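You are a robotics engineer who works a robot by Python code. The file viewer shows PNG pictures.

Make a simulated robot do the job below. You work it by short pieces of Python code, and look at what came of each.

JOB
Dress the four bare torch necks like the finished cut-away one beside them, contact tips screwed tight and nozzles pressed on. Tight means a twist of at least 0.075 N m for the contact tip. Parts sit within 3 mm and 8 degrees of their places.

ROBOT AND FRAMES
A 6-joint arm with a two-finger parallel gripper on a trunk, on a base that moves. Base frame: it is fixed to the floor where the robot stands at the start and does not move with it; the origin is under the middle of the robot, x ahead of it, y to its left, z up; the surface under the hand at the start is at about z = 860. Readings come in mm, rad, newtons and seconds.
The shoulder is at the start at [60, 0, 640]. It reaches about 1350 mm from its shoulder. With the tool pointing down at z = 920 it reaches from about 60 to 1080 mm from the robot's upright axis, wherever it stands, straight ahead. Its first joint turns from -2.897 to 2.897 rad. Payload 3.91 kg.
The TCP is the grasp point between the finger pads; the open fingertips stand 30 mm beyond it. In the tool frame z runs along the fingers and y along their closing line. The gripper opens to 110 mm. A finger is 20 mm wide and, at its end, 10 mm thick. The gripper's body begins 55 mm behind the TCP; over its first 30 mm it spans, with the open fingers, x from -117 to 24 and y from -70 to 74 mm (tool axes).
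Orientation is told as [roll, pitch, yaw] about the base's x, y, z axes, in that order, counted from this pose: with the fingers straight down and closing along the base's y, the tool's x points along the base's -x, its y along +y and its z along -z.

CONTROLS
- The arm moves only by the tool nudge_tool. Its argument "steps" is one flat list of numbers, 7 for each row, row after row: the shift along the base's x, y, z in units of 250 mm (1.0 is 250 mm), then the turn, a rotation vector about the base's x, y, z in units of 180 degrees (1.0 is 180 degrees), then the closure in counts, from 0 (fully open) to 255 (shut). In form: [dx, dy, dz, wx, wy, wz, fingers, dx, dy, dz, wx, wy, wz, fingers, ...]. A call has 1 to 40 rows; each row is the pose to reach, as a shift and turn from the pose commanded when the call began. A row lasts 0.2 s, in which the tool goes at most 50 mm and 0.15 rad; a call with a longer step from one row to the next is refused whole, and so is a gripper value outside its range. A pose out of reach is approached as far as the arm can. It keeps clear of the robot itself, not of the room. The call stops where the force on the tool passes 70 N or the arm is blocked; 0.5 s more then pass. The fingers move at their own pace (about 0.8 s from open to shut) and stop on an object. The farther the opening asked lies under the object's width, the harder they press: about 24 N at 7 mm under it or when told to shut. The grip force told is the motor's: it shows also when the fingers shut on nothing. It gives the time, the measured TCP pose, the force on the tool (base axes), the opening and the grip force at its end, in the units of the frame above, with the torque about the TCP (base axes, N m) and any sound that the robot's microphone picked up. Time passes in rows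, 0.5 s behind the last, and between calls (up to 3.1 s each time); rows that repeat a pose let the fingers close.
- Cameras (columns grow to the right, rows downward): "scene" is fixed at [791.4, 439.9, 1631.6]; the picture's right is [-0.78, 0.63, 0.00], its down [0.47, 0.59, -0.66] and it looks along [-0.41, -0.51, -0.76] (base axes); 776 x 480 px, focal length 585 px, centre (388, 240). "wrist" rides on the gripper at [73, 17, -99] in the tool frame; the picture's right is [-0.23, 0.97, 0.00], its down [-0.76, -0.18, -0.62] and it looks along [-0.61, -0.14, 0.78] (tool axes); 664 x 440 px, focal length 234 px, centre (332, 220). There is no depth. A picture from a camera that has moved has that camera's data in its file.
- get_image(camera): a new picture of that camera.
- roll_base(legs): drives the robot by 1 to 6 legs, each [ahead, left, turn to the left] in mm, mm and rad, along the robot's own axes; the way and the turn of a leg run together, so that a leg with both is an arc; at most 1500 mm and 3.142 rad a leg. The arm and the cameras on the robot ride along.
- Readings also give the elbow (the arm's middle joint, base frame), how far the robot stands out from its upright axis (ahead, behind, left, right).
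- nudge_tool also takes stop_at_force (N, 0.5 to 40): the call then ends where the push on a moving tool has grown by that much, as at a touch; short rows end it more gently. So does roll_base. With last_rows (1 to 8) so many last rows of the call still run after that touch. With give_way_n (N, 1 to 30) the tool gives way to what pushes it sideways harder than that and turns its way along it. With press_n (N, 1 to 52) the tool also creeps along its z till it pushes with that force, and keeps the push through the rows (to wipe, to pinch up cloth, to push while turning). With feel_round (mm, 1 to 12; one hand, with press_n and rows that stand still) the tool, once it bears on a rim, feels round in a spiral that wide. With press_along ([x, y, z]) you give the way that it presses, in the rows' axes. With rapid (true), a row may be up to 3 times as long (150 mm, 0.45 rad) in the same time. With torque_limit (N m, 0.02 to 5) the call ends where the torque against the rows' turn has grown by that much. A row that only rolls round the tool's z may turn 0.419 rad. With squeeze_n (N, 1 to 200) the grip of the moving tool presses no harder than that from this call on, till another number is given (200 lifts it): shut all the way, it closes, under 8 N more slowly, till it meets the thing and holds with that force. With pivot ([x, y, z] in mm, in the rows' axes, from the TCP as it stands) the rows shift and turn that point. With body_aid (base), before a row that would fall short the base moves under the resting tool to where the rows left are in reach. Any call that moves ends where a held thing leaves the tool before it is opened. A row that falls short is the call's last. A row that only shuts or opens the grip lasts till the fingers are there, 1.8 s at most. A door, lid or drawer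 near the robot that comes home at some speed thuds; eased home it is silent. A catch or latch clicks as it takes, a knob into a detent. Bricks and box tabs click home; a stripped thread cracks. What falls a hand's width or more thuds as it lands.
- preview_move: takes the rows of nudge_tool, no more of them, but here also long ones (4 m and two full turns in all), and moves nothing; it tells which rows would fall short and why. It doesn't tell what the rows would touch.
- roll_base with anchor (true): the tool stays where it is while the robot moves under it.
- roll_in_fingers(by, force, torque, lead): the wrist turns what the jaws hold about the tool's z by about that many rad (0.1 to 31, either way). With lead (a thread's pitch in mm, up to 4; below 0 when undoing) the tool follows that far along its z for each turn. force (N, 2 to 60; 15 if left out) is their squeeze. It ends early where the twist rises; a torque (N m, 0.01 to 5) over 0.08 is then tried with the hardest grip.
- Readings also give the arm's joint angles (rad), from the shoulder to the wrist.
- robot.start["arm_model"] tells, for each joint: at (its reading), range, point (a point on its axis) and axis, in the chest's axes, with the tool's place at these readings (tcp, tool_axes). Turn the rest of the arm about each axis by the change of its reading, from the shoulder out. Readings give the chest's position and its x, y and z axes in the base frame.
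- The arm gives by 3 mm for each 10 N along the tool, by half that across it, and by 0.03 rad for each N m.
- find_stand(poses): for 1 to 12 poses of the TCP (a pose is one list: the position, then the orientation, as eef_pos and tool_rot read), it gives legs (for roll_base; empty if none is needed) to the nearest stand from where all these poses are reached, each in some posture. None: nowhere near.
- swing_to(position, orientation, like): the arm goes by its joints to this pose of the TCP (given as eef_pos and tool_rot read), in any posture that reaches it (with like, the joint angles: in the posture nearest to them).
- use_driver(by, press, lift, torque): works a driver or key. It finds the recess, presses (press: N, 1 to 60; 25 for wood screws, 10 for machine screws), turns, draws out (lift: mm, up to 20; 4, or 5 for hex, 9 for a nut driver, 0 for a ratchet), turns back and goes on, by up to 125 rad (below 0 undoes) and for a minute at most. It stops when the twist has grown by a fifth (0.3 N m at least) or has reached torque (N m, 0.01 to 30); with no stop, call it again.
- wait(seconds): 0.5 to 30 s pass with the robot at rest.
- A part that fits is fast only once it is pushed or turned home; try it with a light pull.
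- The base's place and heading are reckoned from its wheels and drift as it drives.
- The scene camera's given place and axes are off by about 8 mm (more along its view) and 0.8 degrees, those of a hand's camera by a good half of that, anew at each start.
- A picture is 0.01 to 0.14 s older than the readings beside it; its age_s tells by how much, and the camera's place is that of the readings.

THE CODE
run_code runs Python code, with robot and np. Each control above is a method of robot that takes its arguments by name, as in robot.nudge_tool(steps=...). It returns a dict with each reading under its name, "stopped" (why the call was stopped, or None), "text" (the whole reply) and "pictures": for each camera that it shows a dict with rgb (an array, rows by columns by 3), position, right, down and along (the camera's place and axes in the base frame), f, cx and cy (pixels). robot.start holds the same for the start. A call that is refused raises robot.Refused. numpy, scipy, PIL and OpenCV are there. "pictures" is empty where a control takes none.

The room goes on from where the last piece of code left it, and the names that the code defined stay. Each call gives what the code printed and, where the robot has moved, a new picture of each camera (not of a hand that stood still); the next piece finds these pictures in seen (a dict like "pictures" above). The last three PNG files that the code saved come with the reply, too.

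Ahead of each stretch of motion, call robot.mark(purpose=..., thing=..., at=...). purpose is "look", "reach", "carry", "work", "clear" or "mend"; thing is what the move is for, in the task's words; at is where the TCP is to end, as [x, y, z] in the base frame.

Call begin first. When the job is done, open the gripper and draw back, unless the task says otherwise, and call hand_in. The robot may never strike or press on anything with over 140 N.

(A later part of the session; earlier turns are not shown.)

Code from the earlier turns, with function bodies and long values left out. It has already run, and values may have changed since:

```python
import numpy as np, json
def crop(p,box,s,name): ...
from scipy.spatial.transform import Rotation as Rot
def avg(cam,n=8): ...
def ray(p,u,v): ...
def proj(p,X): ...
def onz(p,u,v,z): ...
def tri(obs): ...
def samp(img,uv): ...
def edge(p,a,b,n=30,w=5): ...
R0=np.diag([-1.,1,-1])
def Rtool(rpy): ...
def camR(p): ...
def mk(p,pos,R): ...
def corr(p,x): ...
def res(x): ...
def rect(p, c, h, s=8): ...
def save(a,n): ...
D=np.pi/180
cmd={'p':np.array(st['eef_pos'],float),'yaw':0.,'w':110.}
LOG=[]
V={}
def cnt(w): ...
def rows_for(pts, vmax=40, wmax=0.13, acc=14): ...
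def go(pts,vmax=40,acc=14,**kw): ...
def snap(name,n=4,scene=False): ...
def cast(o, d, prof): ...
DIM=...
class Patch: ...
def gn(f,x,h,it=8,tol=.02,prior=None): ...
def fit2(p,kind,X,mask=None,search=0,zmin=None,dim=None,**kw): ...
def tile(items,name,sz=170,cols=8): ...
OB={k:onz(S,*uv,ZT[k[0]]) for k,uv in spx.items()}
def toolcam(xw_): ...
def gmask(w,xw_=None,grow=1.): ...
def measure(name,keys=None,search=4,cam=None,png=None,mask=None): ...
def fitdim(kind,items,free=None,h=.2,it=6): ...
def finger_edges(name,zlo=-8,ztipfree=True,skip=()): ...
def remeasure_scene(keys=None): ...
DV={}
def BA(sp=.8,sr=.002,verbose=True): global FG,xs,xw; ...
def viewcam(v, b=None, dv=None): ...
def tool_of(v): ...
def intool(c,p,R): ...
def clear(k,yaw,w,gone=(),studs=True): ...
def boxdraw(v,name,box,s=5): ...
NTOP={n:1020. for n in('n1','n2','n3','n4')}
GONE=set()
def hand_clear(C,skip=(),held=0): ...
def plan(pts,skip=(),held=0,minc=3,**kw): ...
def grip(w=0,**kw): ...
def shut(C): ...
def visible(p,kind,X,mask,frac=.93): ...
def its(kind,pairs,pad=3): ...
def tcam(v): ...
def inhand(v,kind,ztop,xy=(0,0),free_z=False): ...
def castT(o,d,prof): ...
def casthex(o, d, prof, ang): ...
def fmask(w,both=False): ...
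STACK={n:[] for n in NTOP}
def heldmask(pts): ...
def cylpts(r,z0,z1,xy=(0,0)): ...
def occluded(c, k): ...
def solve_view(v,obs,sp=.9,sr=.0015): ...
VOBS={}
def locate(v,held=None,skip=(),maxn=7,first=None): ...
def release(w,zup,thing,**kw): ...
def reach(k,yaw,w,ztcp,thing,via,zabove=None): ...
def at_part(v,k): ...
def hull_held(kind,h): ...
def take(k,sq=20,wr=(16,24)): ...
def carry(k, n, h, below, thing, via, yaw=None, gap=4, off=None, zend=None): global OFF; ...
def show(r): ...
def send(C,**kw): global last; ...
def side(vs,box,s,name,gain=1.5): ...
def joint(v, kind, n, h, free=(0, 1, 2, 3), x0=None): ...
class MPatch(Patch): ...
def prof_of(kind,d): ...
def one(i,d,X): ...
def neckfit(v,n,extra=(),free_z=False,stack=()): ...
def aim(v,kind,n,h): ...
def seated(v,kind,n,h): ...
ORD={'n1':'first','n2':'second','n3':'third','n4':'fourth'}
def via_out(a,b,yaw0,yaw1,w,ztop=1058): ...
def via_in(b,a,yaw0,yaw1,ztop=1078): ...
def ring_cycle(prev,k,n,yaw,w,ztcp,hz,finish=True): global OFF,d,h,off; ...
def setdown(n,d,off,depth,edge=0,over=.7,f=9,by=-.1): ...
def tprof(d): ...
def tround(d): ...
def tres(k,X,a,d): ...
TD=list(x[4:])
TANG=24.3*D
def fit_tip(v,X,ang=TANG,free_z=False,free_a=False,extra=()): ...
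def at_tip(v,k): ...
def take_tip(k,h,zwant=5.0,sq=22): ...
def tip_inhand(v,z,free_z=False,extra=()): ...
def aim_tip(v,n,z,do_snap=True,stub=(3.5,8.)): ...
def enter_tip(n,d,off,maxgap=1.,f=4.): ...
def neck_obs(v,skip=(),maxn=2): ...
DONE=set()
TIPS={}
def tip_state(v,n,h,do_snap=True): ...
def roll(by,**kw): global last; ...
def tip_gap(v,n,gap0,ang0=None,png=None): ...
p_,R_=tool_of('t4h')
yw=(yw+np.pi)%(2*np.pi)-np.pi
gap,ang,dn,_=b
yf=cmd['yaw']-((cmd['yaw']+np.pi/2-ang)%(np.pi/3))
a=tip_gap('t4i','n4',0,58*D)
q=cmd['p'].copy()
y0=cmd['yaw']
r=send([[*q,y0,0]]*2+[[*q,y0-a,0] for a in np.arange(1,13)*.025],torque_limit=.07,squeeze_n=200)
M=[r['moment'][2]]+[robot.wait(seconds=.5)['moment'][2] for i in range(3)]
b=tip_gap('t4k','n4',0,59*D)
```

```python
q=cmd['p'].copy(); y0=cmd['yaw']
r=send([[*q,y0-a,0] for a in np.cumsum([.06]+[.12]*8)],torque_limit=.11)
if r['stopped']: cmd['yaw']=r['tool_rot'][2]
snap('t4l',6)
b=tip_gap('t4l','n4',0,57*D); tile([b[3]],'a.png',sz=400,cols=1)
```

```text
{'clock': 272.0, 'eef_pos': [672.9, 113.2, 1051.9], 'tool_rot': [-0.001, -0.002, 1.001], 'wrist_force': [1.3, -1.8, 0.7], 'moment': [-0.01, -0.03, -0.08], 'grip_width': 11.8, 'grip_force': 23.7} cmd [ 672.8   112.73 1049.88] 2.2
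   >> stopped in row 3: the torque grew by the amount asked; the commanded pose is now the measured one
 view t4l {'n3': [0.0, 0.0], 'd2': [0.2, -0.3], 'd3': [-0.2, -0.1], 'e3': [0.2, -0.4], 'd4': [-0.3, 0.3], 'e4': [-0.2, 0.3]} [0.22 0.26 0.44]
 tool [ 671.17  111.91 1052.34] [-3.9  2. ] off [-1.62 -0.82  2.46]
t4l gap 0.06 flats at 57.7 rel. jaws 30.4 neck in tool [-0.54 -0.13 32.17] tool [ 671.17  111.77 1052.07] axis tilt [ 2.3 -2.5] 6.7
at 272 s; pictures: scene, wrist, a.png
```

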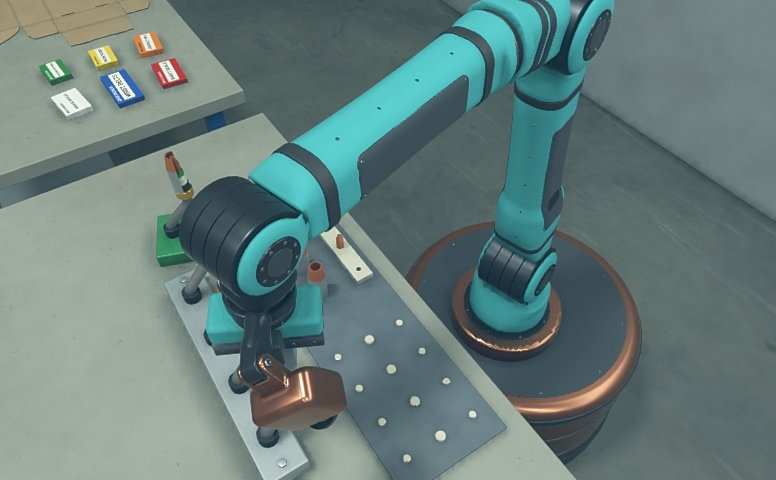

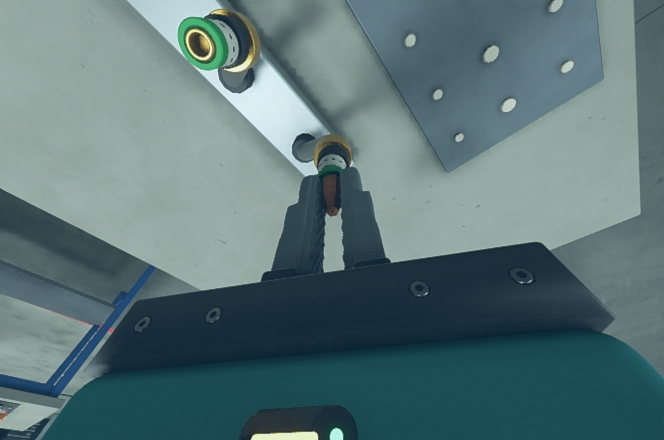

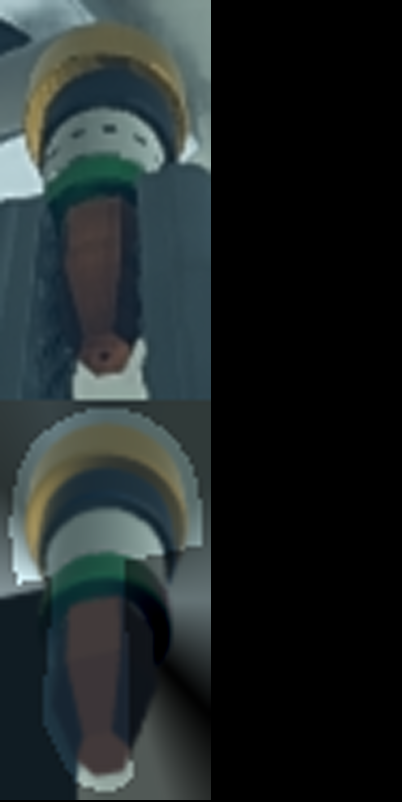

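```python
TILT=np.zeros(2)
def send(C,**kw):
    global last,TILT
    C=np.asarray(C,float); steps=[]; n=len(C)
    for i,q in enumerate(C):
        rv=(Rot.from_rotvec([*(TILT*(i+1)/n),0])*Rot.from_rotvec([0,0,q[3]-cmd['yaw']])).as_rotvec() if TILT.any() else np.array([0,0,q[3]-cmd['yaw']])
        steps+=[*((q[:3]-cmd['p'])/250),*(rv/np.pi),cnt(q[4])]
    r=robot.nudge_tool(steps=[float(a) for a in steps],**kw); TILT=np.zeros(2)
    cmd['p']=C[-1,:3].copy();cmd['yaw']=C[-1,3];cmd['w']=C[-1,4]
    LOG.append((cmd['p'].copy(),cmd['yaw'],{k:v for k,v in r.items() if k!='pictures'}))
    last=r; show(r)
    if r['stopped'] and not ({'stop_at_force','press_n','torque_limit'}&set(kw)): raise RuntimeError('stopped: '+str(r['stopped']))
    return r
robot.mark(purpose='clear',thing='contact tip on the fourth torch neck',at=[671.4,112.,1088.])
r=grip(25)
snap('t4m',8)
b=tip_gap('t4m','n4',0,58*D); a=tip_gap('t4h','n4',0,56*D); tile([a[3],b[3]],'a.png',sz=400,cols=2)
```

```text
{'clock': 272.9, 'eef_pos': [672.8, 113.4, 1052.3], 'tool_rot': [0.001, 0.0, 1.007], 'wrist_force': [0.1, -0.3, -0.2], 'moment': [-0.01, 0.03, 0.01], 'grip_width': 25.6, 'grip_force': 0.0} cmd [ 672.8   112.73 1049.88] 57.4
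   >> mean force: [-0.1, -0.21, 0.11]
 view t4m {'n3': [0.1, 0.0], 'd2': [0.0, -0.1], 'd3': [-0.3, -0.0], 'e3': [0.2, -0.2], 'd4': [-0.4, 0.6], 'd7': [0.0, 0.0]} [0.2  0.18 0.35]
 tool [ 671.11  111.72 1052.29] [-1.3  1.8] off [-1.69 -1.    2.41]
t4m gap 0.21 flats at 57.3 rel. jaws 29.5 neck in tool [-0.44 -0.18 32.4 ] tool [ 671.06  111.74 1052.3 ] axis tilt [ 0.4 -2.2] 7.3
 view t4h {'d1': [-0.1, 0.1], 'd2': [0.1, -0.1], 'e1': [-0.0, 0.0], 'd3': [-0.0, 0.0], 'e2': [0.1, -0.1]} [0.35 0.34 0.51]
 tool [ 671.69  110.72 1050.31] [ 5.3 -5.7] off [-1.14 -1.54 -4.09]
t4h gap -0.14 flats at 58.3 rel. jaws 39.1 neck in tool [-0.7  -0.33 30.68] tool [ 671.52  111.02 1050.58] axis tilt [-5.8  2.5] 7.3
at 273 s; pictures: scene, wrist, a.png
```

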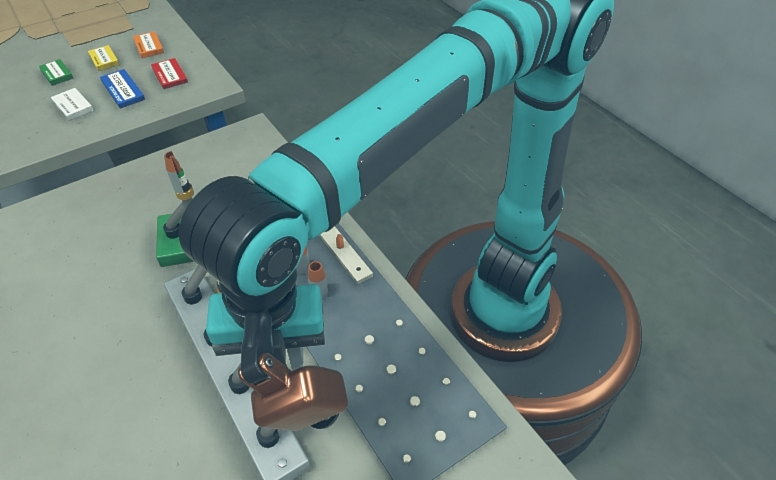

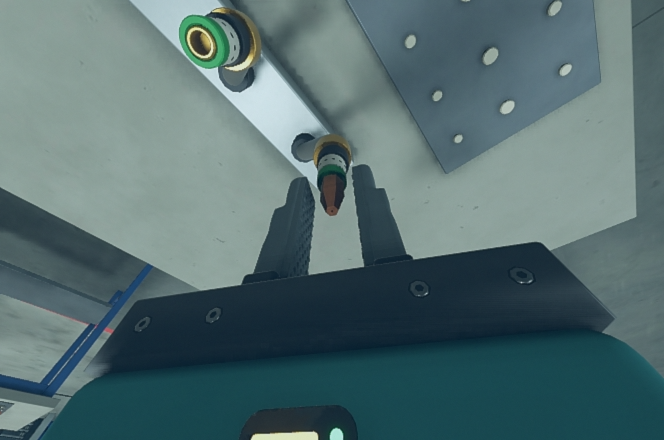

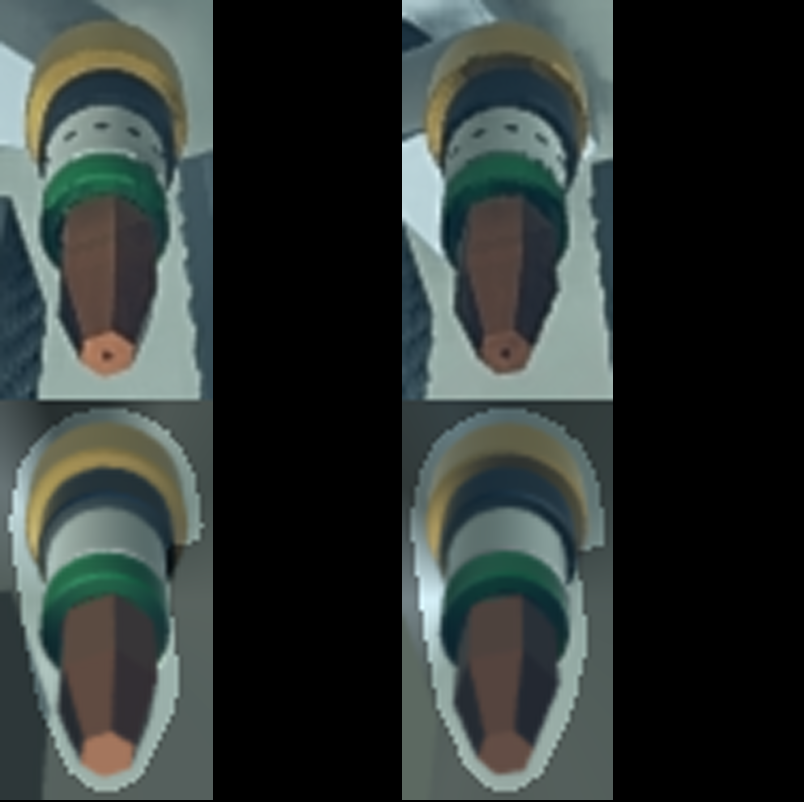

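```python
TIPS['n4']=(0.,57.5*D); NTOP['n4']=1048.
cmd['yaw']=1.005; OFF=np.array([-1.75,-.6,2.6]); YP=TANG-30*D
def lift(z,w):
    q=cmd['p']; return send(rows_for([(q[0],q[1],z-OFF[2],cmd['yaw'],w)],vmax=25,acc=12))
lift(1088,25)
reach('t3',YP,25,908,'contact tip for the third torch neck',via_out(OB['n4'],OB['t3'],cmd['yaw'],YP,25,ztop=1080),zabove=943)
h=at_tip('t3a','t3')
```

```text
{'clock': 274.0, 'eef_pos': [671.1, 113.6, 1088.2], 'tool_rot': [0.001, 0.0, 1.007], 'wrist_force': [-0.3, 0.2, 0.4], 'moment': [-0.02, 0.0, 0.0], 'grip_width': 25.6, 'grip_force': 0.1} cmd [ 672.8   112.73 1085.4 ] 57.6
rows 15 {'housing': (34.4, 'z3'), 'body': (33.4, 'z3'), 'cam': (98.6, 't3'), 'finger': (9.7, 'n4'), 'fingerup': (23.3, 't2')}
{'clock': 278.0, 'eef_pos': [439.4, -109.1, 907.8], 'tool_rot': [0.0, -0.002, -0.096], 'wrist_force': [-0.1, 0.2, 0.0], 'moment': [0.01, -0.01, 0.01], 'grip_width': 25.6, 'grip_force': 0.0} cmd [ 440.24 -109.7   905.4 ] -5.7
 view t3a {'t3': [-0.0, 0.1], 't1': [-0.0, -0.1], 't2': [0.0, 0.0], 'e1': [0.0, -0.1], 'd1': [-0.1, 0.0]} [0.07 0.1  0.09]
 tool [ 437.62 -110.59  908.84] [0.9 0.4] off [-2.62 -0.89  3.44]
 tip in tool [-0.81  0.39  7.06] 5.1 free [-0.47  0.45  6.55] 23.5
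at 278 s; pictures: scene, wrist, a.png
```

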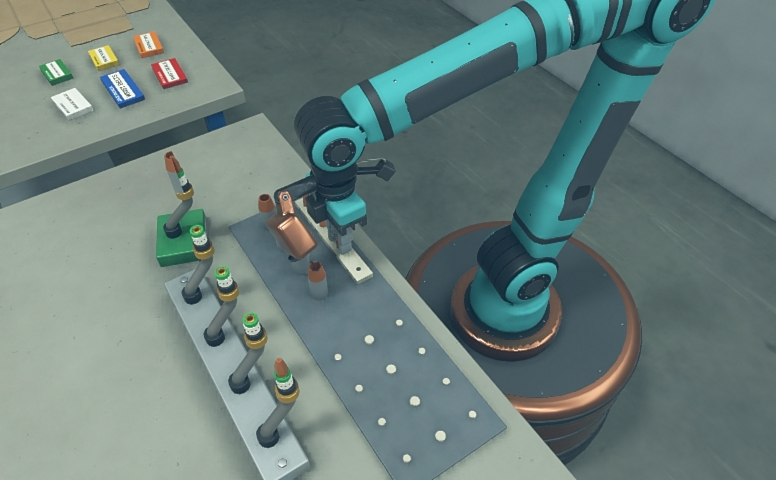

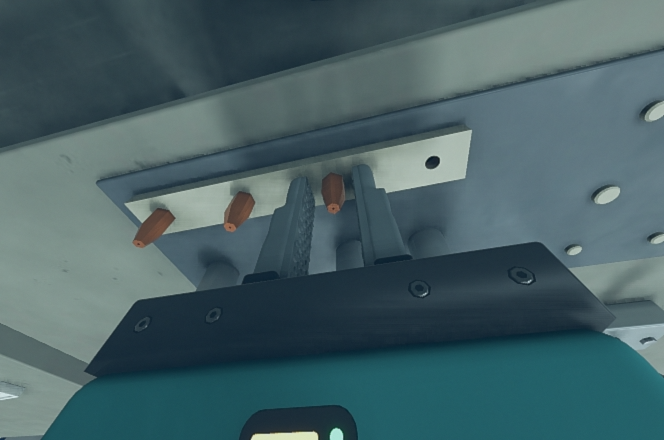

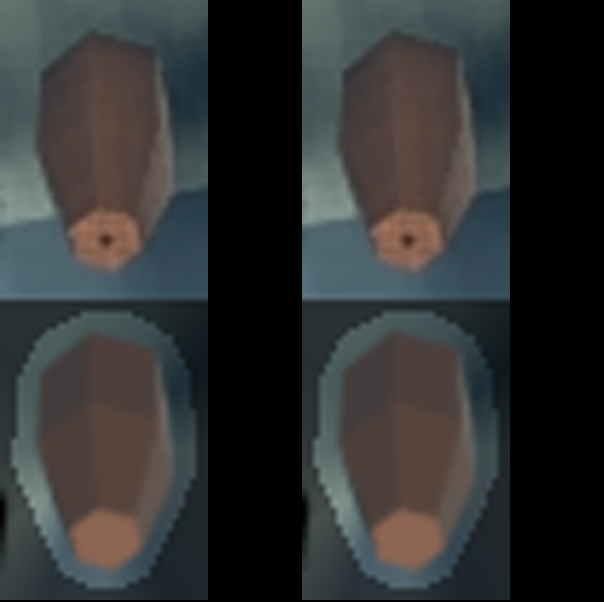

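```python
def carry_tip(k,n,h,off):
    global OFF
    X=cmd['p']+OFF; yaw=cmd['yaw']; OFF=np.array(off); N=OB[n]-Rtool([0,0,yaw])@[h[0],0,0]; w=12.; cmd['w']=w
    ZH=OB[n][2]+13.5+TD[3]+h[2]
    robot.mark(purpose='carry',thing='contact tip into the %s torch neck'%ORD[n],at=[float(N[0]),float(N[1]),float(ZH-8.5)])
    X=cmd['p']+OFF; a=X[:2]; b=N[:2]
    C=plan([(X[0],X[1],X[2]+22,yaw,w),(*(a+(b-a)*.12),1025,yaw,w),(*(a+(b-a)*.68),ZH+18,yaw,w),(N[0],N[1],ZH+12,yaw,w),(N[0],N[1],ZH,yaw,w)],held=14,skip=(k,),vmax=40,acc=9)
    return send(shut(C))
r=grip(0,squeeze_n=200); assert 9<r['grip_width']<13.3; GONE.add('t3')
carry_tip('t3','n3',np.array([-.6,0,6.8]),(-2.1,-.6,2.5))
def aim_tip(v,n,z,do_snap=True,stub=(3.5,8.)):
    if do_snap: snap(v,6)
    held=cylpts(8.5,z-.5,z+38); p_,R_=locate(v,held=held,maxn=4,first=neck_obs(v,skip=(n,))); hh=np.array([-.5,0,z])
    for it in range(2):
        p_,R_=tool_of(v); Xt=p_+R_@hh
        ex=[(Xt,tprof(TD),R_@R0,np.pi/2),(Xt,[(0,-TD[3]-stub[1]),(stub[0],-TD[3]-stub[1]),(stub[0],-TD[3])],R_@R0,None)]
        X,e2,i2=neckfit(v,n,ex,stack=STACK[n])
        if it==0:
            hh,i1=tip_inhand(v,z,extra=i2[1][:-2]+ex[1:]); hz,_=tip_inhand(v,z,True,extra=i2[1][:-2]+ex[1:]); hh=(hh+hz)/2; VOBS[v][n]=proj(viewcam(v),X); print(' ',*solve_view(v,VOBS[v]))
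    b=p_+R_@(hh+[0,0,TD[3]+8]); d=X-b; d[2]-=8
    print(' neck',X.round(2),round(e2,1),'neck top - hex bottom',d.round(2),'neck in tool',(R_.T@(X-p_)).round(2),'off',(p_-cmd['p']).round(2),'tilt',(R_[:2,2]*1e3).round(1))
    tile([i1,i2],'a.png',sz=330,cols=2); return hh,d,p_-cmd['p']
h,d,off=aim_tip('t3b','n3',6.8)
```

```text
{'clock': 278.6, 'eef_pos': [438.3, -111.1, 908.2], 'tool_rot': [0.001, -0.001, -0.102], 'wrist_force': [-0.5, 0.0, 0.8], 'moment': [0.0, 0.04, -0.02], 'grip_width': 13.2, 'grip_force': 24.6} cmd [ 440.24 -109.7   905.4 ] -5.7
   >> mean force: [-0.25, -0.29, -0.13]
rows 14 {'housing': (34.3, 'z3'), 'body': (33.4, 'z3'), 'cam': (112.3, 't2'), 'finger': (18.1, 'n3'), 'fingerup': (29.8, 't2'), 'held': (4.1, 'n3')}
{'clock': 281.9, 'eef_pos': [664.1, 24.1, 1066.4], 'tool_rot': [0.001, -0.001, -0.102], 'wrist_force': [0.1, -0.4, -0.4], 'moment': [0.01, -0.01, -0.02], 'grip_width': 13.1, 'grip_force': 24.4} cmd [ 664.04   23.24 1065.59] -5.7
 view t3b {'n4': [0.0, 0.1], 'n2': [-0.1, -0.1]} [0.14 0.19 0.18]
 tool [ 662.09   25.18 1069.79] [ 2.8 -0.2] off [-1.96  1.94  4.2 ]
 tip in hand [-0.68 -0.11  6.8 ] 6.9
 tip in hand [-0.52 -0.09  6.58] 6.9
  {'n4': [0.2, 0.1], 'n2': [0.1, -0.2], 'n3': [-1.9, 0.1]} [0.14 0.29 0.2 ]
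 neck [ 662.92   23.91 1019.9 ] 8.5 neck top - hex bottom [  0.3   -0.96 -15.42] neck in tool [-0.99 -1.06 49.99] off [-2.02  1.58  4.31] tilt [0.6 5.1]
at 282 s; pictures: scene, wrist, a.png
```

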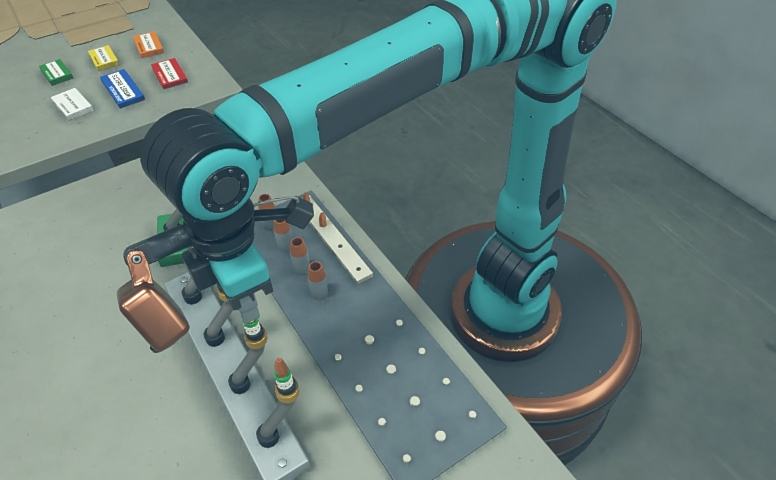

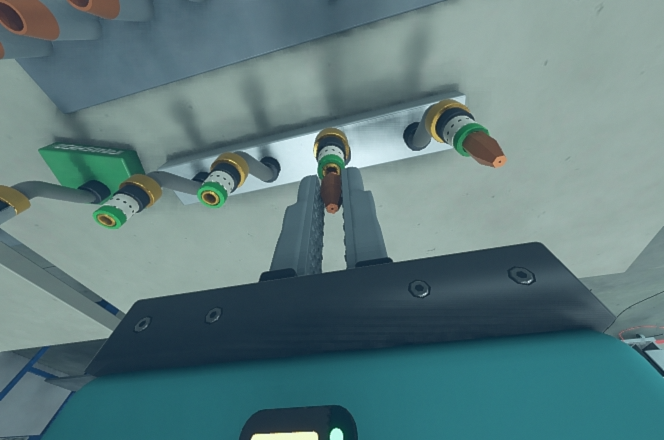

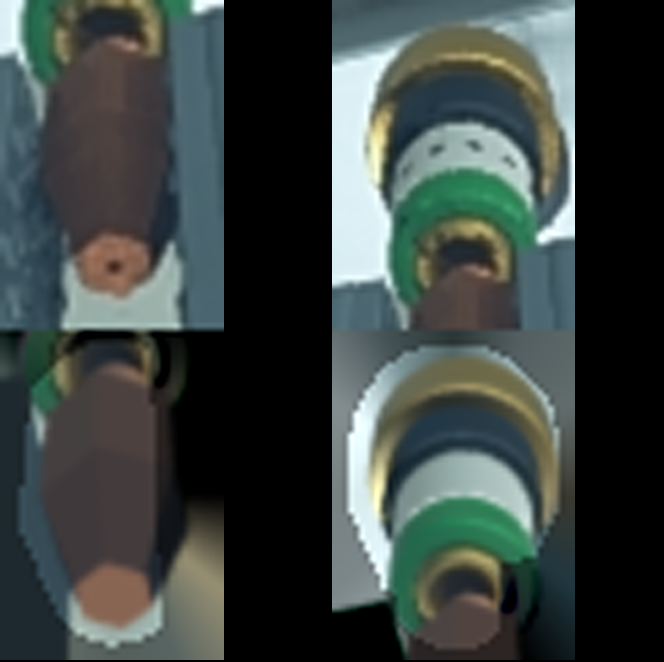

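```python
def neck_full(v,n,search=3.,free_z=False):
    c=viewcam(v); X=OB[n].copy(); pr=prof_of('n',DIM['n']); w=V[v]['r']['grip_width']
    def ob(X):
        o=[(X,pr,None,None)]+[(X+[0,0,dz],prof_of(k,DIM[k])[:-1],None,None) for k,dz in STACK[n]]
        if n in TIPS: o.append((X+[0,0,TD[3]+TIPS[n][0]],tprof(TD),None,TIPS[n][1]))
        return o
    hullp=pr[:3]+[(9.6,0)]+([(7.2,15),(3.5,28)] if n in TIPS else [])
    if search:
        pa=MPatch(c,X,hullp,pad=5,mask=gmask(w)); g=np.arange(-search,search+.1,1.5)
        _,a,b=min((np.sum(pa.res(ob(X+[a,b,0]),None)**2),a,b) for a in g for b in g); X=X+[a,b,0]
    for it in range(2):
        pa=MPatch(c,X,hullp,pad=2.5,mask=gmask(w))
        if free_z: X,e=gn(lambda x:pa.res(ob(x),None),X,.25)
        else: x,e=gn(lambda x:pa.res(ob(np.r_[x,X[2]]),None),X[:2],.25); X=np.r_[x,X[2]]
    return X,e,(pa,ob(X),None)
old=dict(VOBS['t3b']); DV['t3b']=np.zeros(6); items=[]; obs={'n3':old['n3']}
print(tool_of('t3b')[0])
for n in('n4','n2','n1'):
    X,e,i=neck_full('t3b',n); items.append(i); obs[n]=proj(viewcam('t3b'),X); print(n,(X-OB[n]).round(2),round(e,1),obs[n],old.get(n))
print(solve_view('t3b',obs),tool_of('t3b')[0]-cmd['p'])
tile(items,'a.png',sz=400,cols=3)
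```

```text
[ 662.91784674   25.50288444 1068.7840487 ]
n4 [1.4  2.73 0.  ] 7.9 [474.28413341 142.29331969] [469.29465147 141.49952931]
n2 [0.91 0.95 0.  ] 8.3 [209.85969485 198.36791336] [209.85542335 198.32924066]
n1 [1.03 0.01 0.  ] 7.4 [105.77058958 220.95907364] None
({'n3': [-0.0, 0.5], 'n4': [-0.1, -0.3], 'n2': [0.1, 0.1], 'n1': [-0.1, -0.2]}, array([0.13, 0.12, 0.15])) [-1.56560674  0.21988176  1.82168236]
at 282 s; pictures: a.png
```

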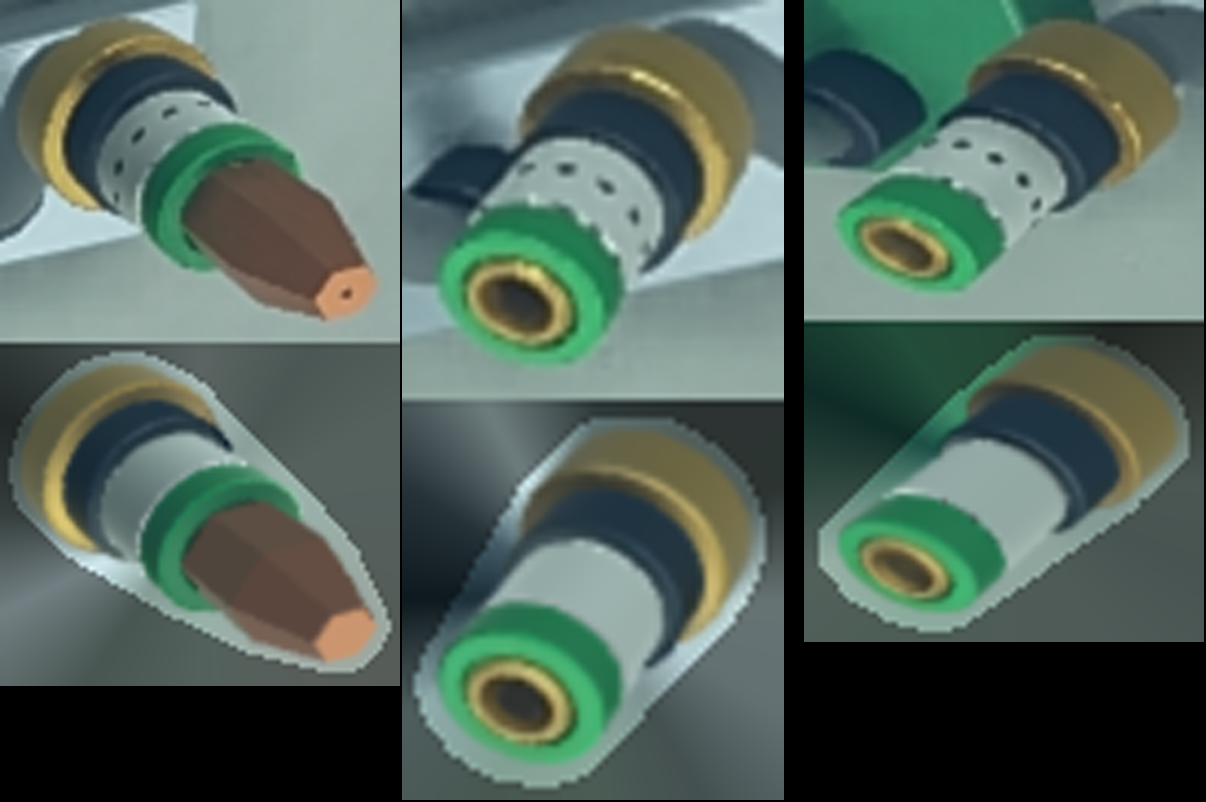

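```python
def neck_obs(v,skip=(),maxn=2):
    out={}; m=gmask(V[v]['r']['grip_width'])
    for n in sorted(NTOP,key=lambda n:np.linalg.norm(OB[n]-V[v]['position'])):
        if n in skip or len(out)>=maxn or n in DONE: continue
        if visible(viewcam(v),'n',OB[n],m,.97):
            X,e,i=neck_full(v,n); out[n]=proj(viewcam(v),X)
    return out
h,d,off=aim_tip('t3b','n3',6.8,False)
assert np.abs(d[:2]).max()<1.5
OSN={n:np.array([-1.9,-.3]) for n in NTOP}
q,r=enter_tip('n3',d,off,maxgap=2.5)
dd,p_=tip_state('t3c','n3',h)
```

```text
view t3b {'n4': [-0.1, -0.1], 'n2': [0.0, 0.0]} [0.13 0.17 0.17]
 tool [ 662.48   23.54 1067.15] [ 1.4 -0.2] off [-1.57  0.3   1.56]
 tip in hand [-0.67 -0.13  6.8 ] 6.9
 tip in hand [-0.51 -0.09  6.54] 6.8
  {'n4': [-0.0, -0.1], 'n2': [0.0, 0.0], 'n3': [-0.0, 0.0]} [0.12 0.13 0.16]
 neck [ 662.45   22.66 1019.9 ] 8.3 neck top - hex bottom [ -0.62  -0.76 -12.71] neck in tool [-0.05 -0.93 47.26] off [-1.56  0.29  1.58] tilt [0.4 1.4]
 correct [-0.48 -0.52]
{'clock': 284.1, 'eef_pos': [663.2, 23.5, 1060.3], 'tool_rot': [0.001, -0.001, -0.102], 'wrist_force': [1.6, -0.3, 0.5], 'moment': [0.01, 0.0, 0.01], 'grip_width': 13.2, 'grip_force': 24.2} cmd [ 663.56   22.72 1055.88] -5.7
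   >> stopped in row 9: the force on the tool changed by as much as was asked; the commanded pose now lies on the row's line, as far along as the tool got
 view t3c {'n4': [-0.0, -0.1], 'n2': [0.0, 0.1]} [0.13 0.18 0.16]
 tool [ 661.82   22.74 1059.8 ] [ 0.9 -1.5] off [-1.74  0.03  3.92]
({'n4': [-0.0, -0.1], 'n2': [0.0, 0.1], 'n3': [0.0, 0.0]}, array([0.11, 0.13, 0.15]))
 tip in hand [-0.29  0.01  6.67] 6.3
 neck top - hex bottom [ 0.09 -0.02 -5.34] neck in tool [-0.67 -0.12 39.9 ] tool [ 661.82   22.74 1059.8 ] off [-1.74  0.03  3.92]
at 284 s; pictures: scene, wrist, a.png
```

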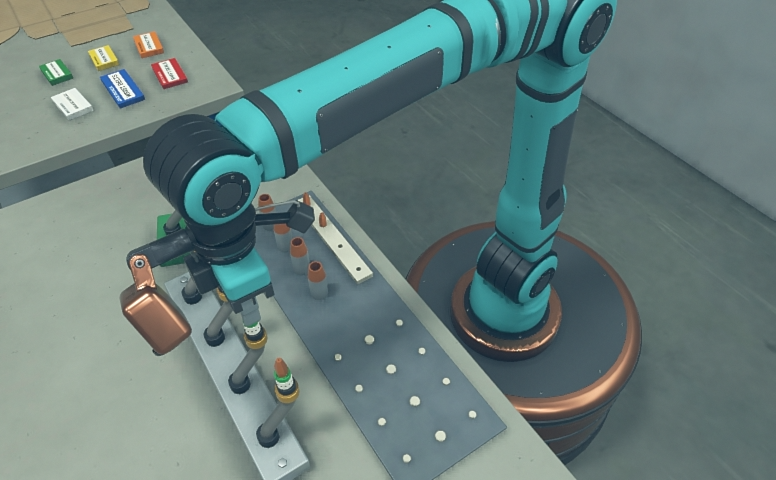

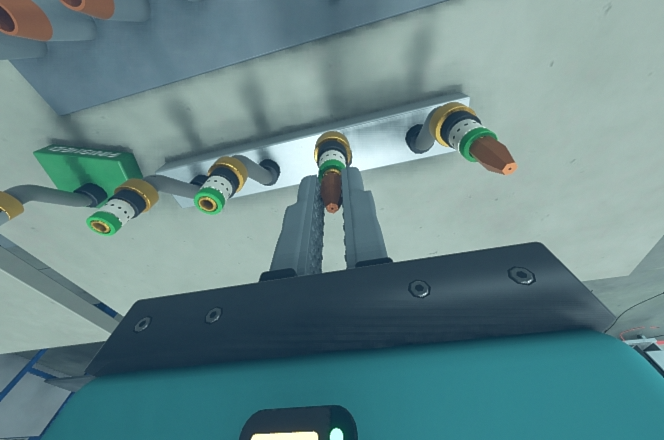

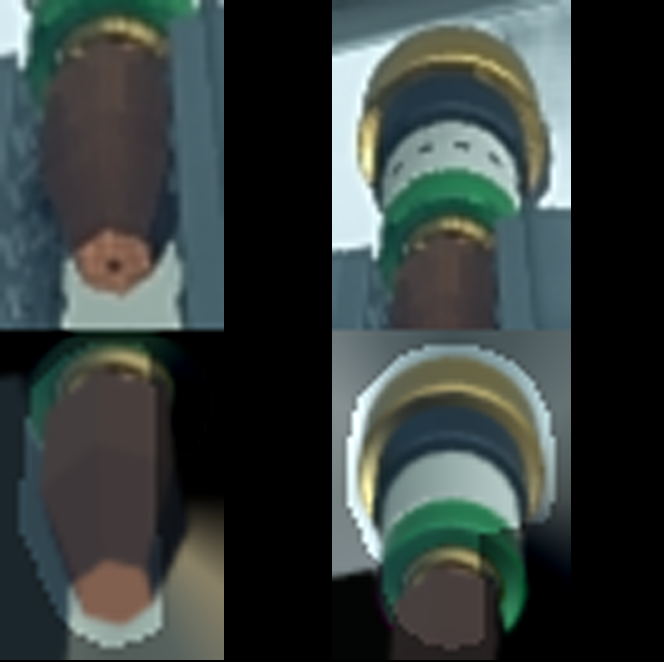

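```python
def screw(k,n,p_):
    cmd['p'][2]=p_[2]-2.4
    robot.mark(purpose='work',thing='screw the contact tip into the %s torch neck'%ORD[n],at=[float(OB[n][0]),float(OB[n][1]),float(p_[2]-5.2)])
    q=cmd['p'].copy(); y0=cmd['yaw']; tot=y0+150*D
    s=np.cumsum([0,.4,.8,1,1,1,1,1,1,.8,.4]); s=s/s[-1]
    r=send([[*q,y0-a*tot,0] for a in s],press_n=4,torque_limit=.15)
    assert not r['stopped']
    r=roll(31,force=12,torque=.12,lead=1.25)
    return r
def after_screw(v,n):
    snap(v,8,True); b=tip_gap(v,n,0.2); tile([b[3]],'a.png',sz=400,cols=1)
    p_,R_=tool_of(v); yw=(np.arctan2(R_[1,1],R_[0,1])-np.pi/2+np.pi)%(2*np.pi)-np.pi
    cmd['yaw']=(yw+last['tool_rot'][2])/2; cmd['p'][2]=p_[2]-2.4; cmd['w']=last['grip_width']; print('off',(p_-cmd['p']).round(2),yw,last['tool_rot'])
    return b
r=screw('t3','n3',p_)
b=after_screw('t3d','n3')
```

```text
{'clock': 287.0, 'eef_pos': [663.2, 23.5, 1059.8], 'tool_rot': [0.003, 0.0, -2.615], 'wrist_force': [2.2, 0.4, 4.6], 'moment': [0.05, -0.04, 0.03], 'grip_width': 13.1, 'grip_force': 23.7} cmd [ 663.56   22.72 1057.4 ] -150.0
clock: 350.4
eef_pos: [664.0, 24.0, 1057.0]
tool_rot: [0.003, 0.01, -2.607]
wrist_force: [0.0, 0.2, 0.3]
mean force: [0.16, 0.0, -0.46]
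moment: [0.0, 0.01, 0.03]
grip_width: 22.1
grip_force: 0.0
joint angles: [-0.038, 0.007, 0.0, 1.592, 0.003, 1.532, 2.646]
elbow: [107.8, 3.0, 1233.4]
robot x, y, heading: [2.2, 4.0, -0.003]
stands out: [760.0, 305.0, 305.0, 305.0]
chest position: [62.2, 0.8, 641.4]
chest axes: [[1.0, 0.0, -0.003], [0.0, 1.0, -0.0001], [0.003, 0.0001, 1.0]]
fingers rolled: 18.85
strokes: 7
{'mean force': [0.16, 0.0, -0.46], 'fingers rolled': 18.85, 'strokes': 7}
 view t3d {'n4': [-0.0, 0.0], 'd2': [0.2, -0.1], 'e2': [-0.0, -0.1], 'e3': [0.0, 0.1], 'd6': [-0.0, -0.1], 'd7': [0.0, 0.0]} [0.31 0.41 0.72]
 tool [ 663.33   23.05 1055.46] [ 0.8 11.9] off [-0.23  0.33 -1.94]
t3d gap 0.83 flats at 4.6 rel. jaws 4.0 neck in tool [-1.51 -0.39 35.79] tool [ 663.55   22.82 1055.71] axis tilt [10.9  6.1] 6.5
off [-0.01  0.11  2.4 ] -2.6073690556001194 [0.003, 0.01, -2.607]
at 350 s; pictures: scene, wrist, a.png
```

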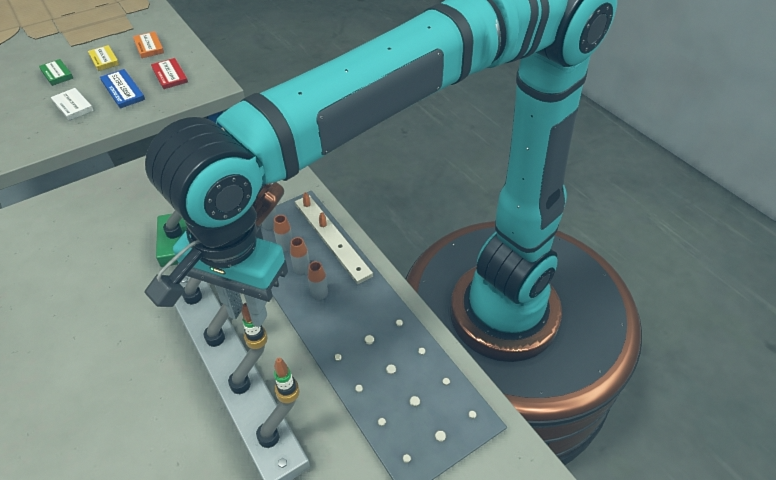

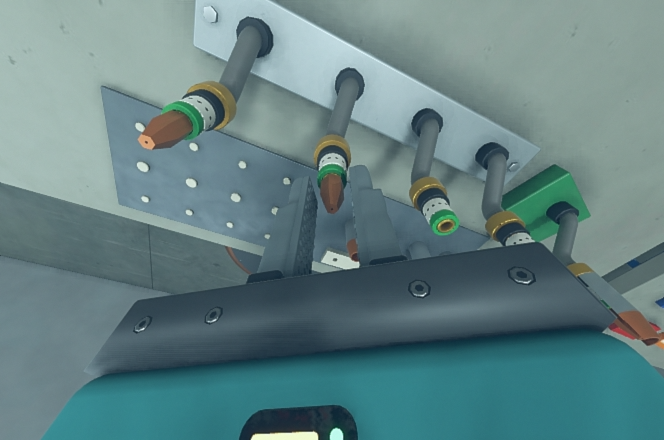

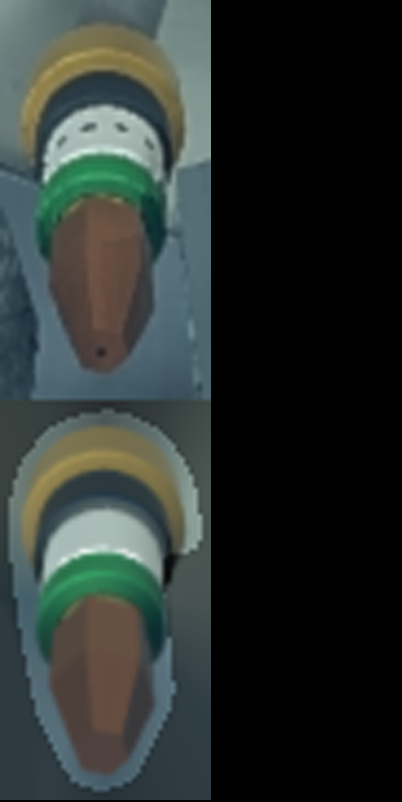

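```python
r=roll(10,force=12,torque=.12,lead=1.25)
b=after_screw('t3e','n3')
```

```text
clock: 386.6
eef_pos: [662.5, 23.3, 1053.8]
tool_rot: [-0.009, 0.0, 1.336]
wrist_force: [0.1, -0.3, 0.1]
mean force: [0.29, -0.4, -0.37]
moment: [0.02, -0.01, -0.03]
grip_width: 21.9
grip_force: 0.0
joint angles: [-0.04, 0.005, 0.0, 1.595, -0.003, 1.531, -1.297]
elbow: [111.5, 1.6, 1235.8]
robot x, y, heading: [2.2, 4.0, -0.003]
stands out: [722.0, 305.0, 305.0, 305.0]
chest position: [62.1, 0.9, 641.4]
chest axes: [[1.0, 0.0, -0.003], [0.0, 1.0, -0.0001], [0.003, 0.0001, 1.0]]
fingers rolled: 3.944
strokes: 5
stopped: the twist at the wrist rose to the torque asked for
{'mean force': [0.29, -0.4, -0.37], 'fingers rolled': 3.944, 'strokes': 5}
 view t3e {'d1': [-0.1, 0.0], 'e1': [0.1, -0.1], 'd2': [0.0, -0.1], 'e2': [0.2, -0.0], 'd5': [-0.1, 0.1]} [0.33 0.38 0.53]
 tool [ 661.78   21.7  1054.87] [-10.1   2.8] off [-1.78 -1.02  1.56]
t3e gap 0.88 flats at 22.6 rel. jaws 35.9 neck in tool [-0.92 -0.33 35.  ] tool [ 661.68   21.9  1054.9 ] axis tilt [ 9.5 -5.7] 8.6
off [-1.88 -0.82  2.4 ] 1.337842716640143 [-0.009, 0.0, 1.336]
at 387 s; pictures: scene, wrist, a.png
```

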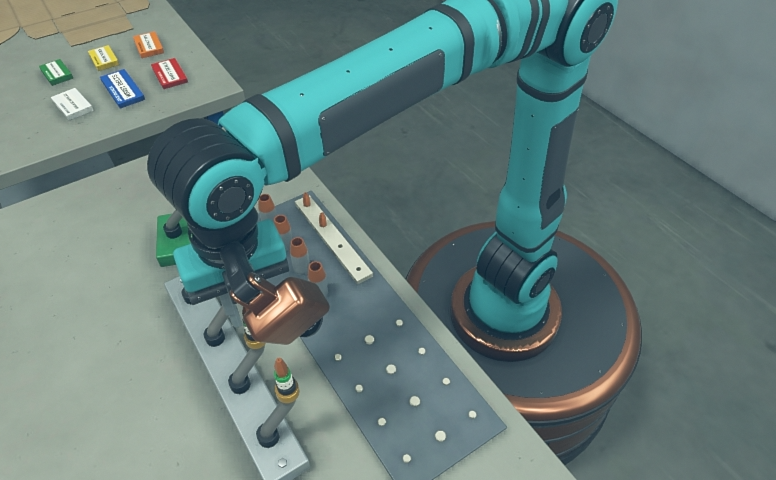

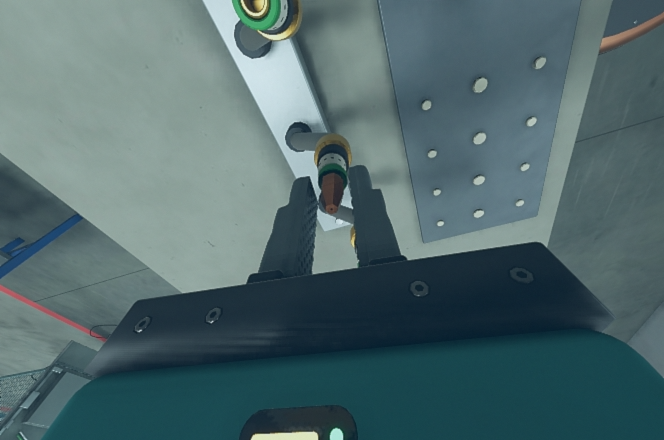

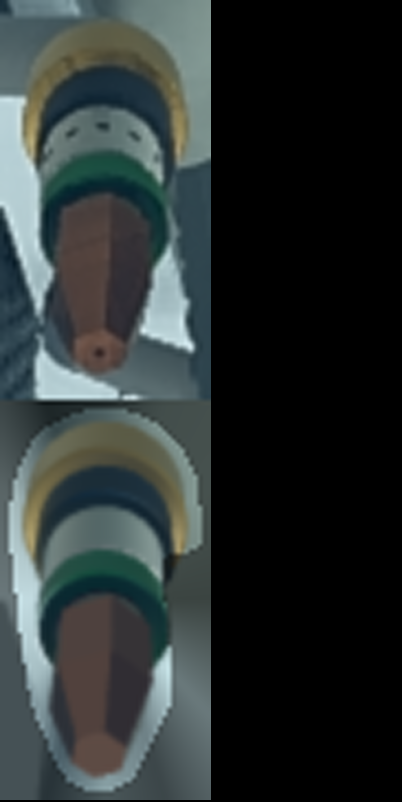

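```python
def bore(v,n,gap=0.,c=None,img=None):
    c=c or viewcam(v); X=OB[n]+[0,0,TD[3]+gap]; u,vv=proj(c,X); g=c['f32'][...,0]
    us,vs=np.meshgrid(u+np.arange(-2.5,2.51,.1),vv+np.arange(-2.5,2.51,.1)); a=samp(g,np.stack([us,vs],-1))
    i=np.unravel_index((a+4*np.hypot(us-u,vs-vv)).argmin(),a.shape); m=np.hypot(us-us[i],vs-vs[i])<1.3; w=np.maximum(a[m].max()*.5+a[m].min()*.5-a[m],0); uv=np.array([(us[m]*w).sum(),(vs[m]*w).sum()])/w.sum()
    z=np.arange(-4,8,.02); e=np.linalg.norm(proj(c,OB[n]+np.c_[0*z,0*z,TD[3]+z])-uv,axis=1); return round(z[e.argmin()],2),round(e.min(),2)
for v,n,g in[('t4e','n4',4.7),('t4f','n4',2),('t4h','n4',0),('t4m','n4',0),('t3b','n4',0),('t3d','n4',0),('t3d','n3',.8),('t3e','n3',.5)]: print(v,n,bore(v,n,g))
side(['t4h','t3d','t3e'],(305,130,360,225),9,'a.png',1.6)
```

```text
t4e n4 (np.float64(5.18), np.float64(0.12))
t4f n4 (np.float64(2.42), np.float64(0.09))
t4h n4 (np.float64(-0.1), np.float64(0.1))
t4m n4 (np.float64(0.2), np.float64(0.04))
t3b n4 (np.float64(0.0), np.float64(0.14))
t3d n4 (np.float64(-0.02), np.float64(0.15))
t3d n3 (np.float64(0.9), np.float64(0.2))
t3e n3 (np.float64(0.34), np.float64(0.06))
at 387 s; pictures: a.png
```

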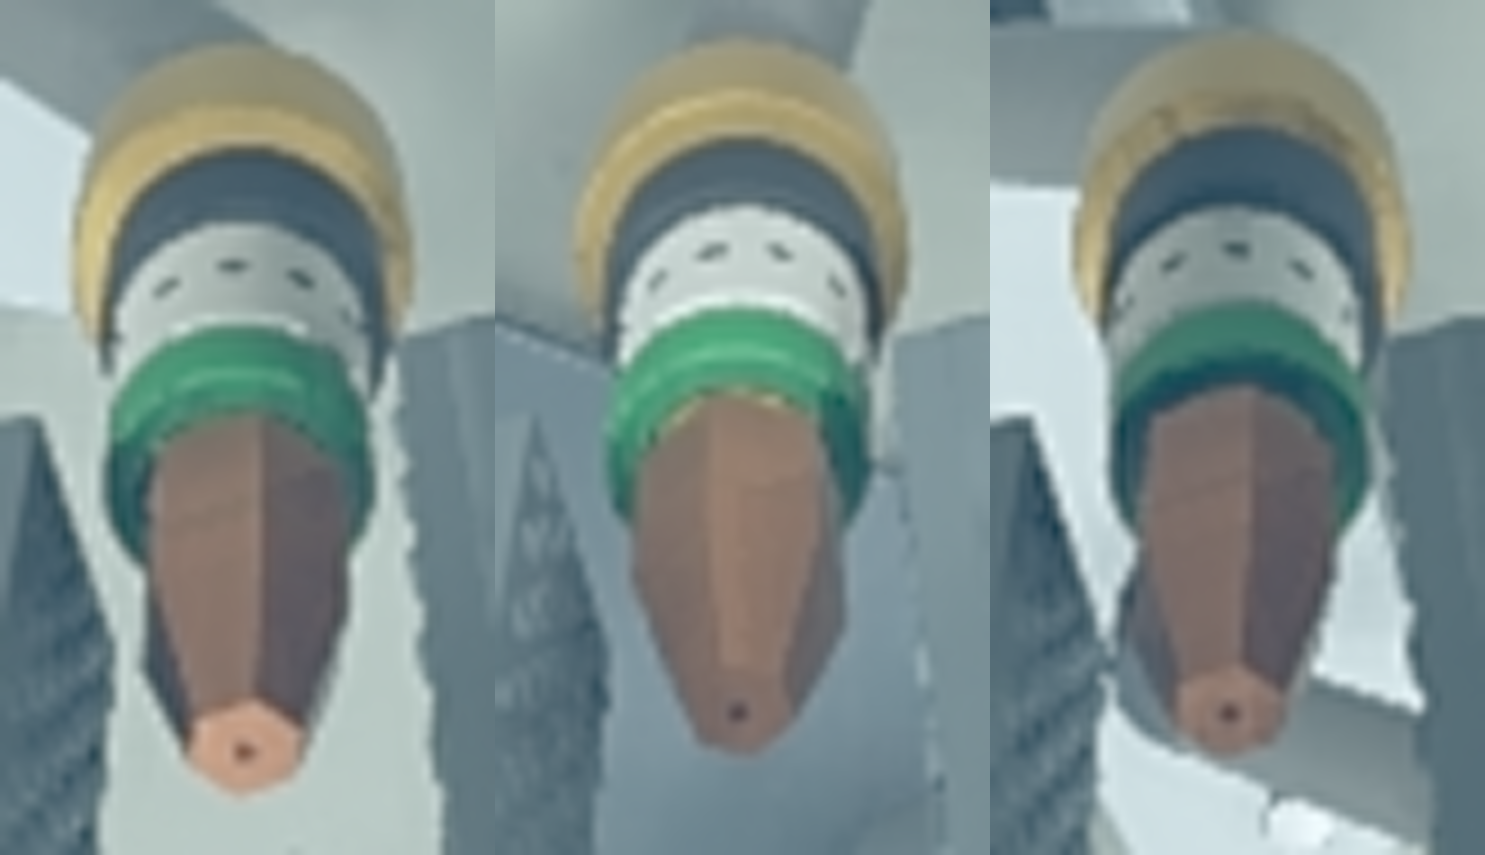

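```python
TIPS['n3']=(0.,22.6*D); NTOP['n3']=1048.
def leave_tip(n,v):
    global TILT,OFF
    robot.mark(purpose='clear',thing='contact tip on the %s torch neck'%ORD[n],at=[float(OB[n][0]),float(OB[n][1]),1088.])
    OFF=np.array([-1.8,-.3,2.5]); r=lift(1088,25)
    p=snap(v,1); z1=Rtool(r['tool_rot'])[:2,2]; z2=tool_of(v)[1][:2,2]; z=(z1+z2)/2; print(' tilt',(z1*1e3).round(1),(z2*1e3).round(1))
    if np.linalg.norm(z)>.005: TILT=.85*np.array([-z[1],z[0]]); print(' correct',TILT)
leave_tip('n3','t3f')
reach('t2',YP,25,908,'contact tip for the second torch neck',via_out(OB['n3'],OB['t2'],cmd['yaw'],YP,25,ztop=1080),zabove=943)
h=at_tip('t2a','t2')
```

```text
{'clock': 387.9, 'eef_pos': [662.8, 23.7, 1087.8], 'tool_rot': [-0.008, 0.0, 1.336], 'wrist_force': [0.1, -0.4, -0.1], 'moment': [-0.01, 0.01, 0.02], 'grip_width': 24.8, 'grip_force': 0.1} cmd [ 663.56   22.72 1085.5 ] 76.6
 tilt [ 7.8 -1.9] [ 7.9 -3.2]
 correct [0.00215632 0.00665198]
rows 16 {'housing': (34.4, 'z2'), 'body': (33.4, 'z2'), 'cam': (98.6, 't2'), 'finger': (9.6, 'n3'), 'fingerup': (23.3, 't1')}
{'clock': 391.6, 'eef_pos': [434.7, -169.5, 909.3], 'tool_rot': [-0.008, 0.008, -0.098], 'wrist_force': [1.3, 0.6, 0.2], 'moment': [0.0, 0.01, -0.02], 'grip_width': 24.8, 'grip_force': 0.1} cmd [ 434.22 -169.68  905.5 ] -5.7
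 view t2a {'t2': [0.0, 0.0], 't1': [-0.0, -0.0]} [0.19 0.15 0.28]
 tool [ 432.4  -169.86  909.59] [-6.5  8.9] off [-1.81 -0.19  4.09]
 tip in tool [-0.09 -0.04  7.8 ] 5.3 free [0.61 0.13 6.73] 22.8
at 392 s; pictures: scene, wrist, a.png
```

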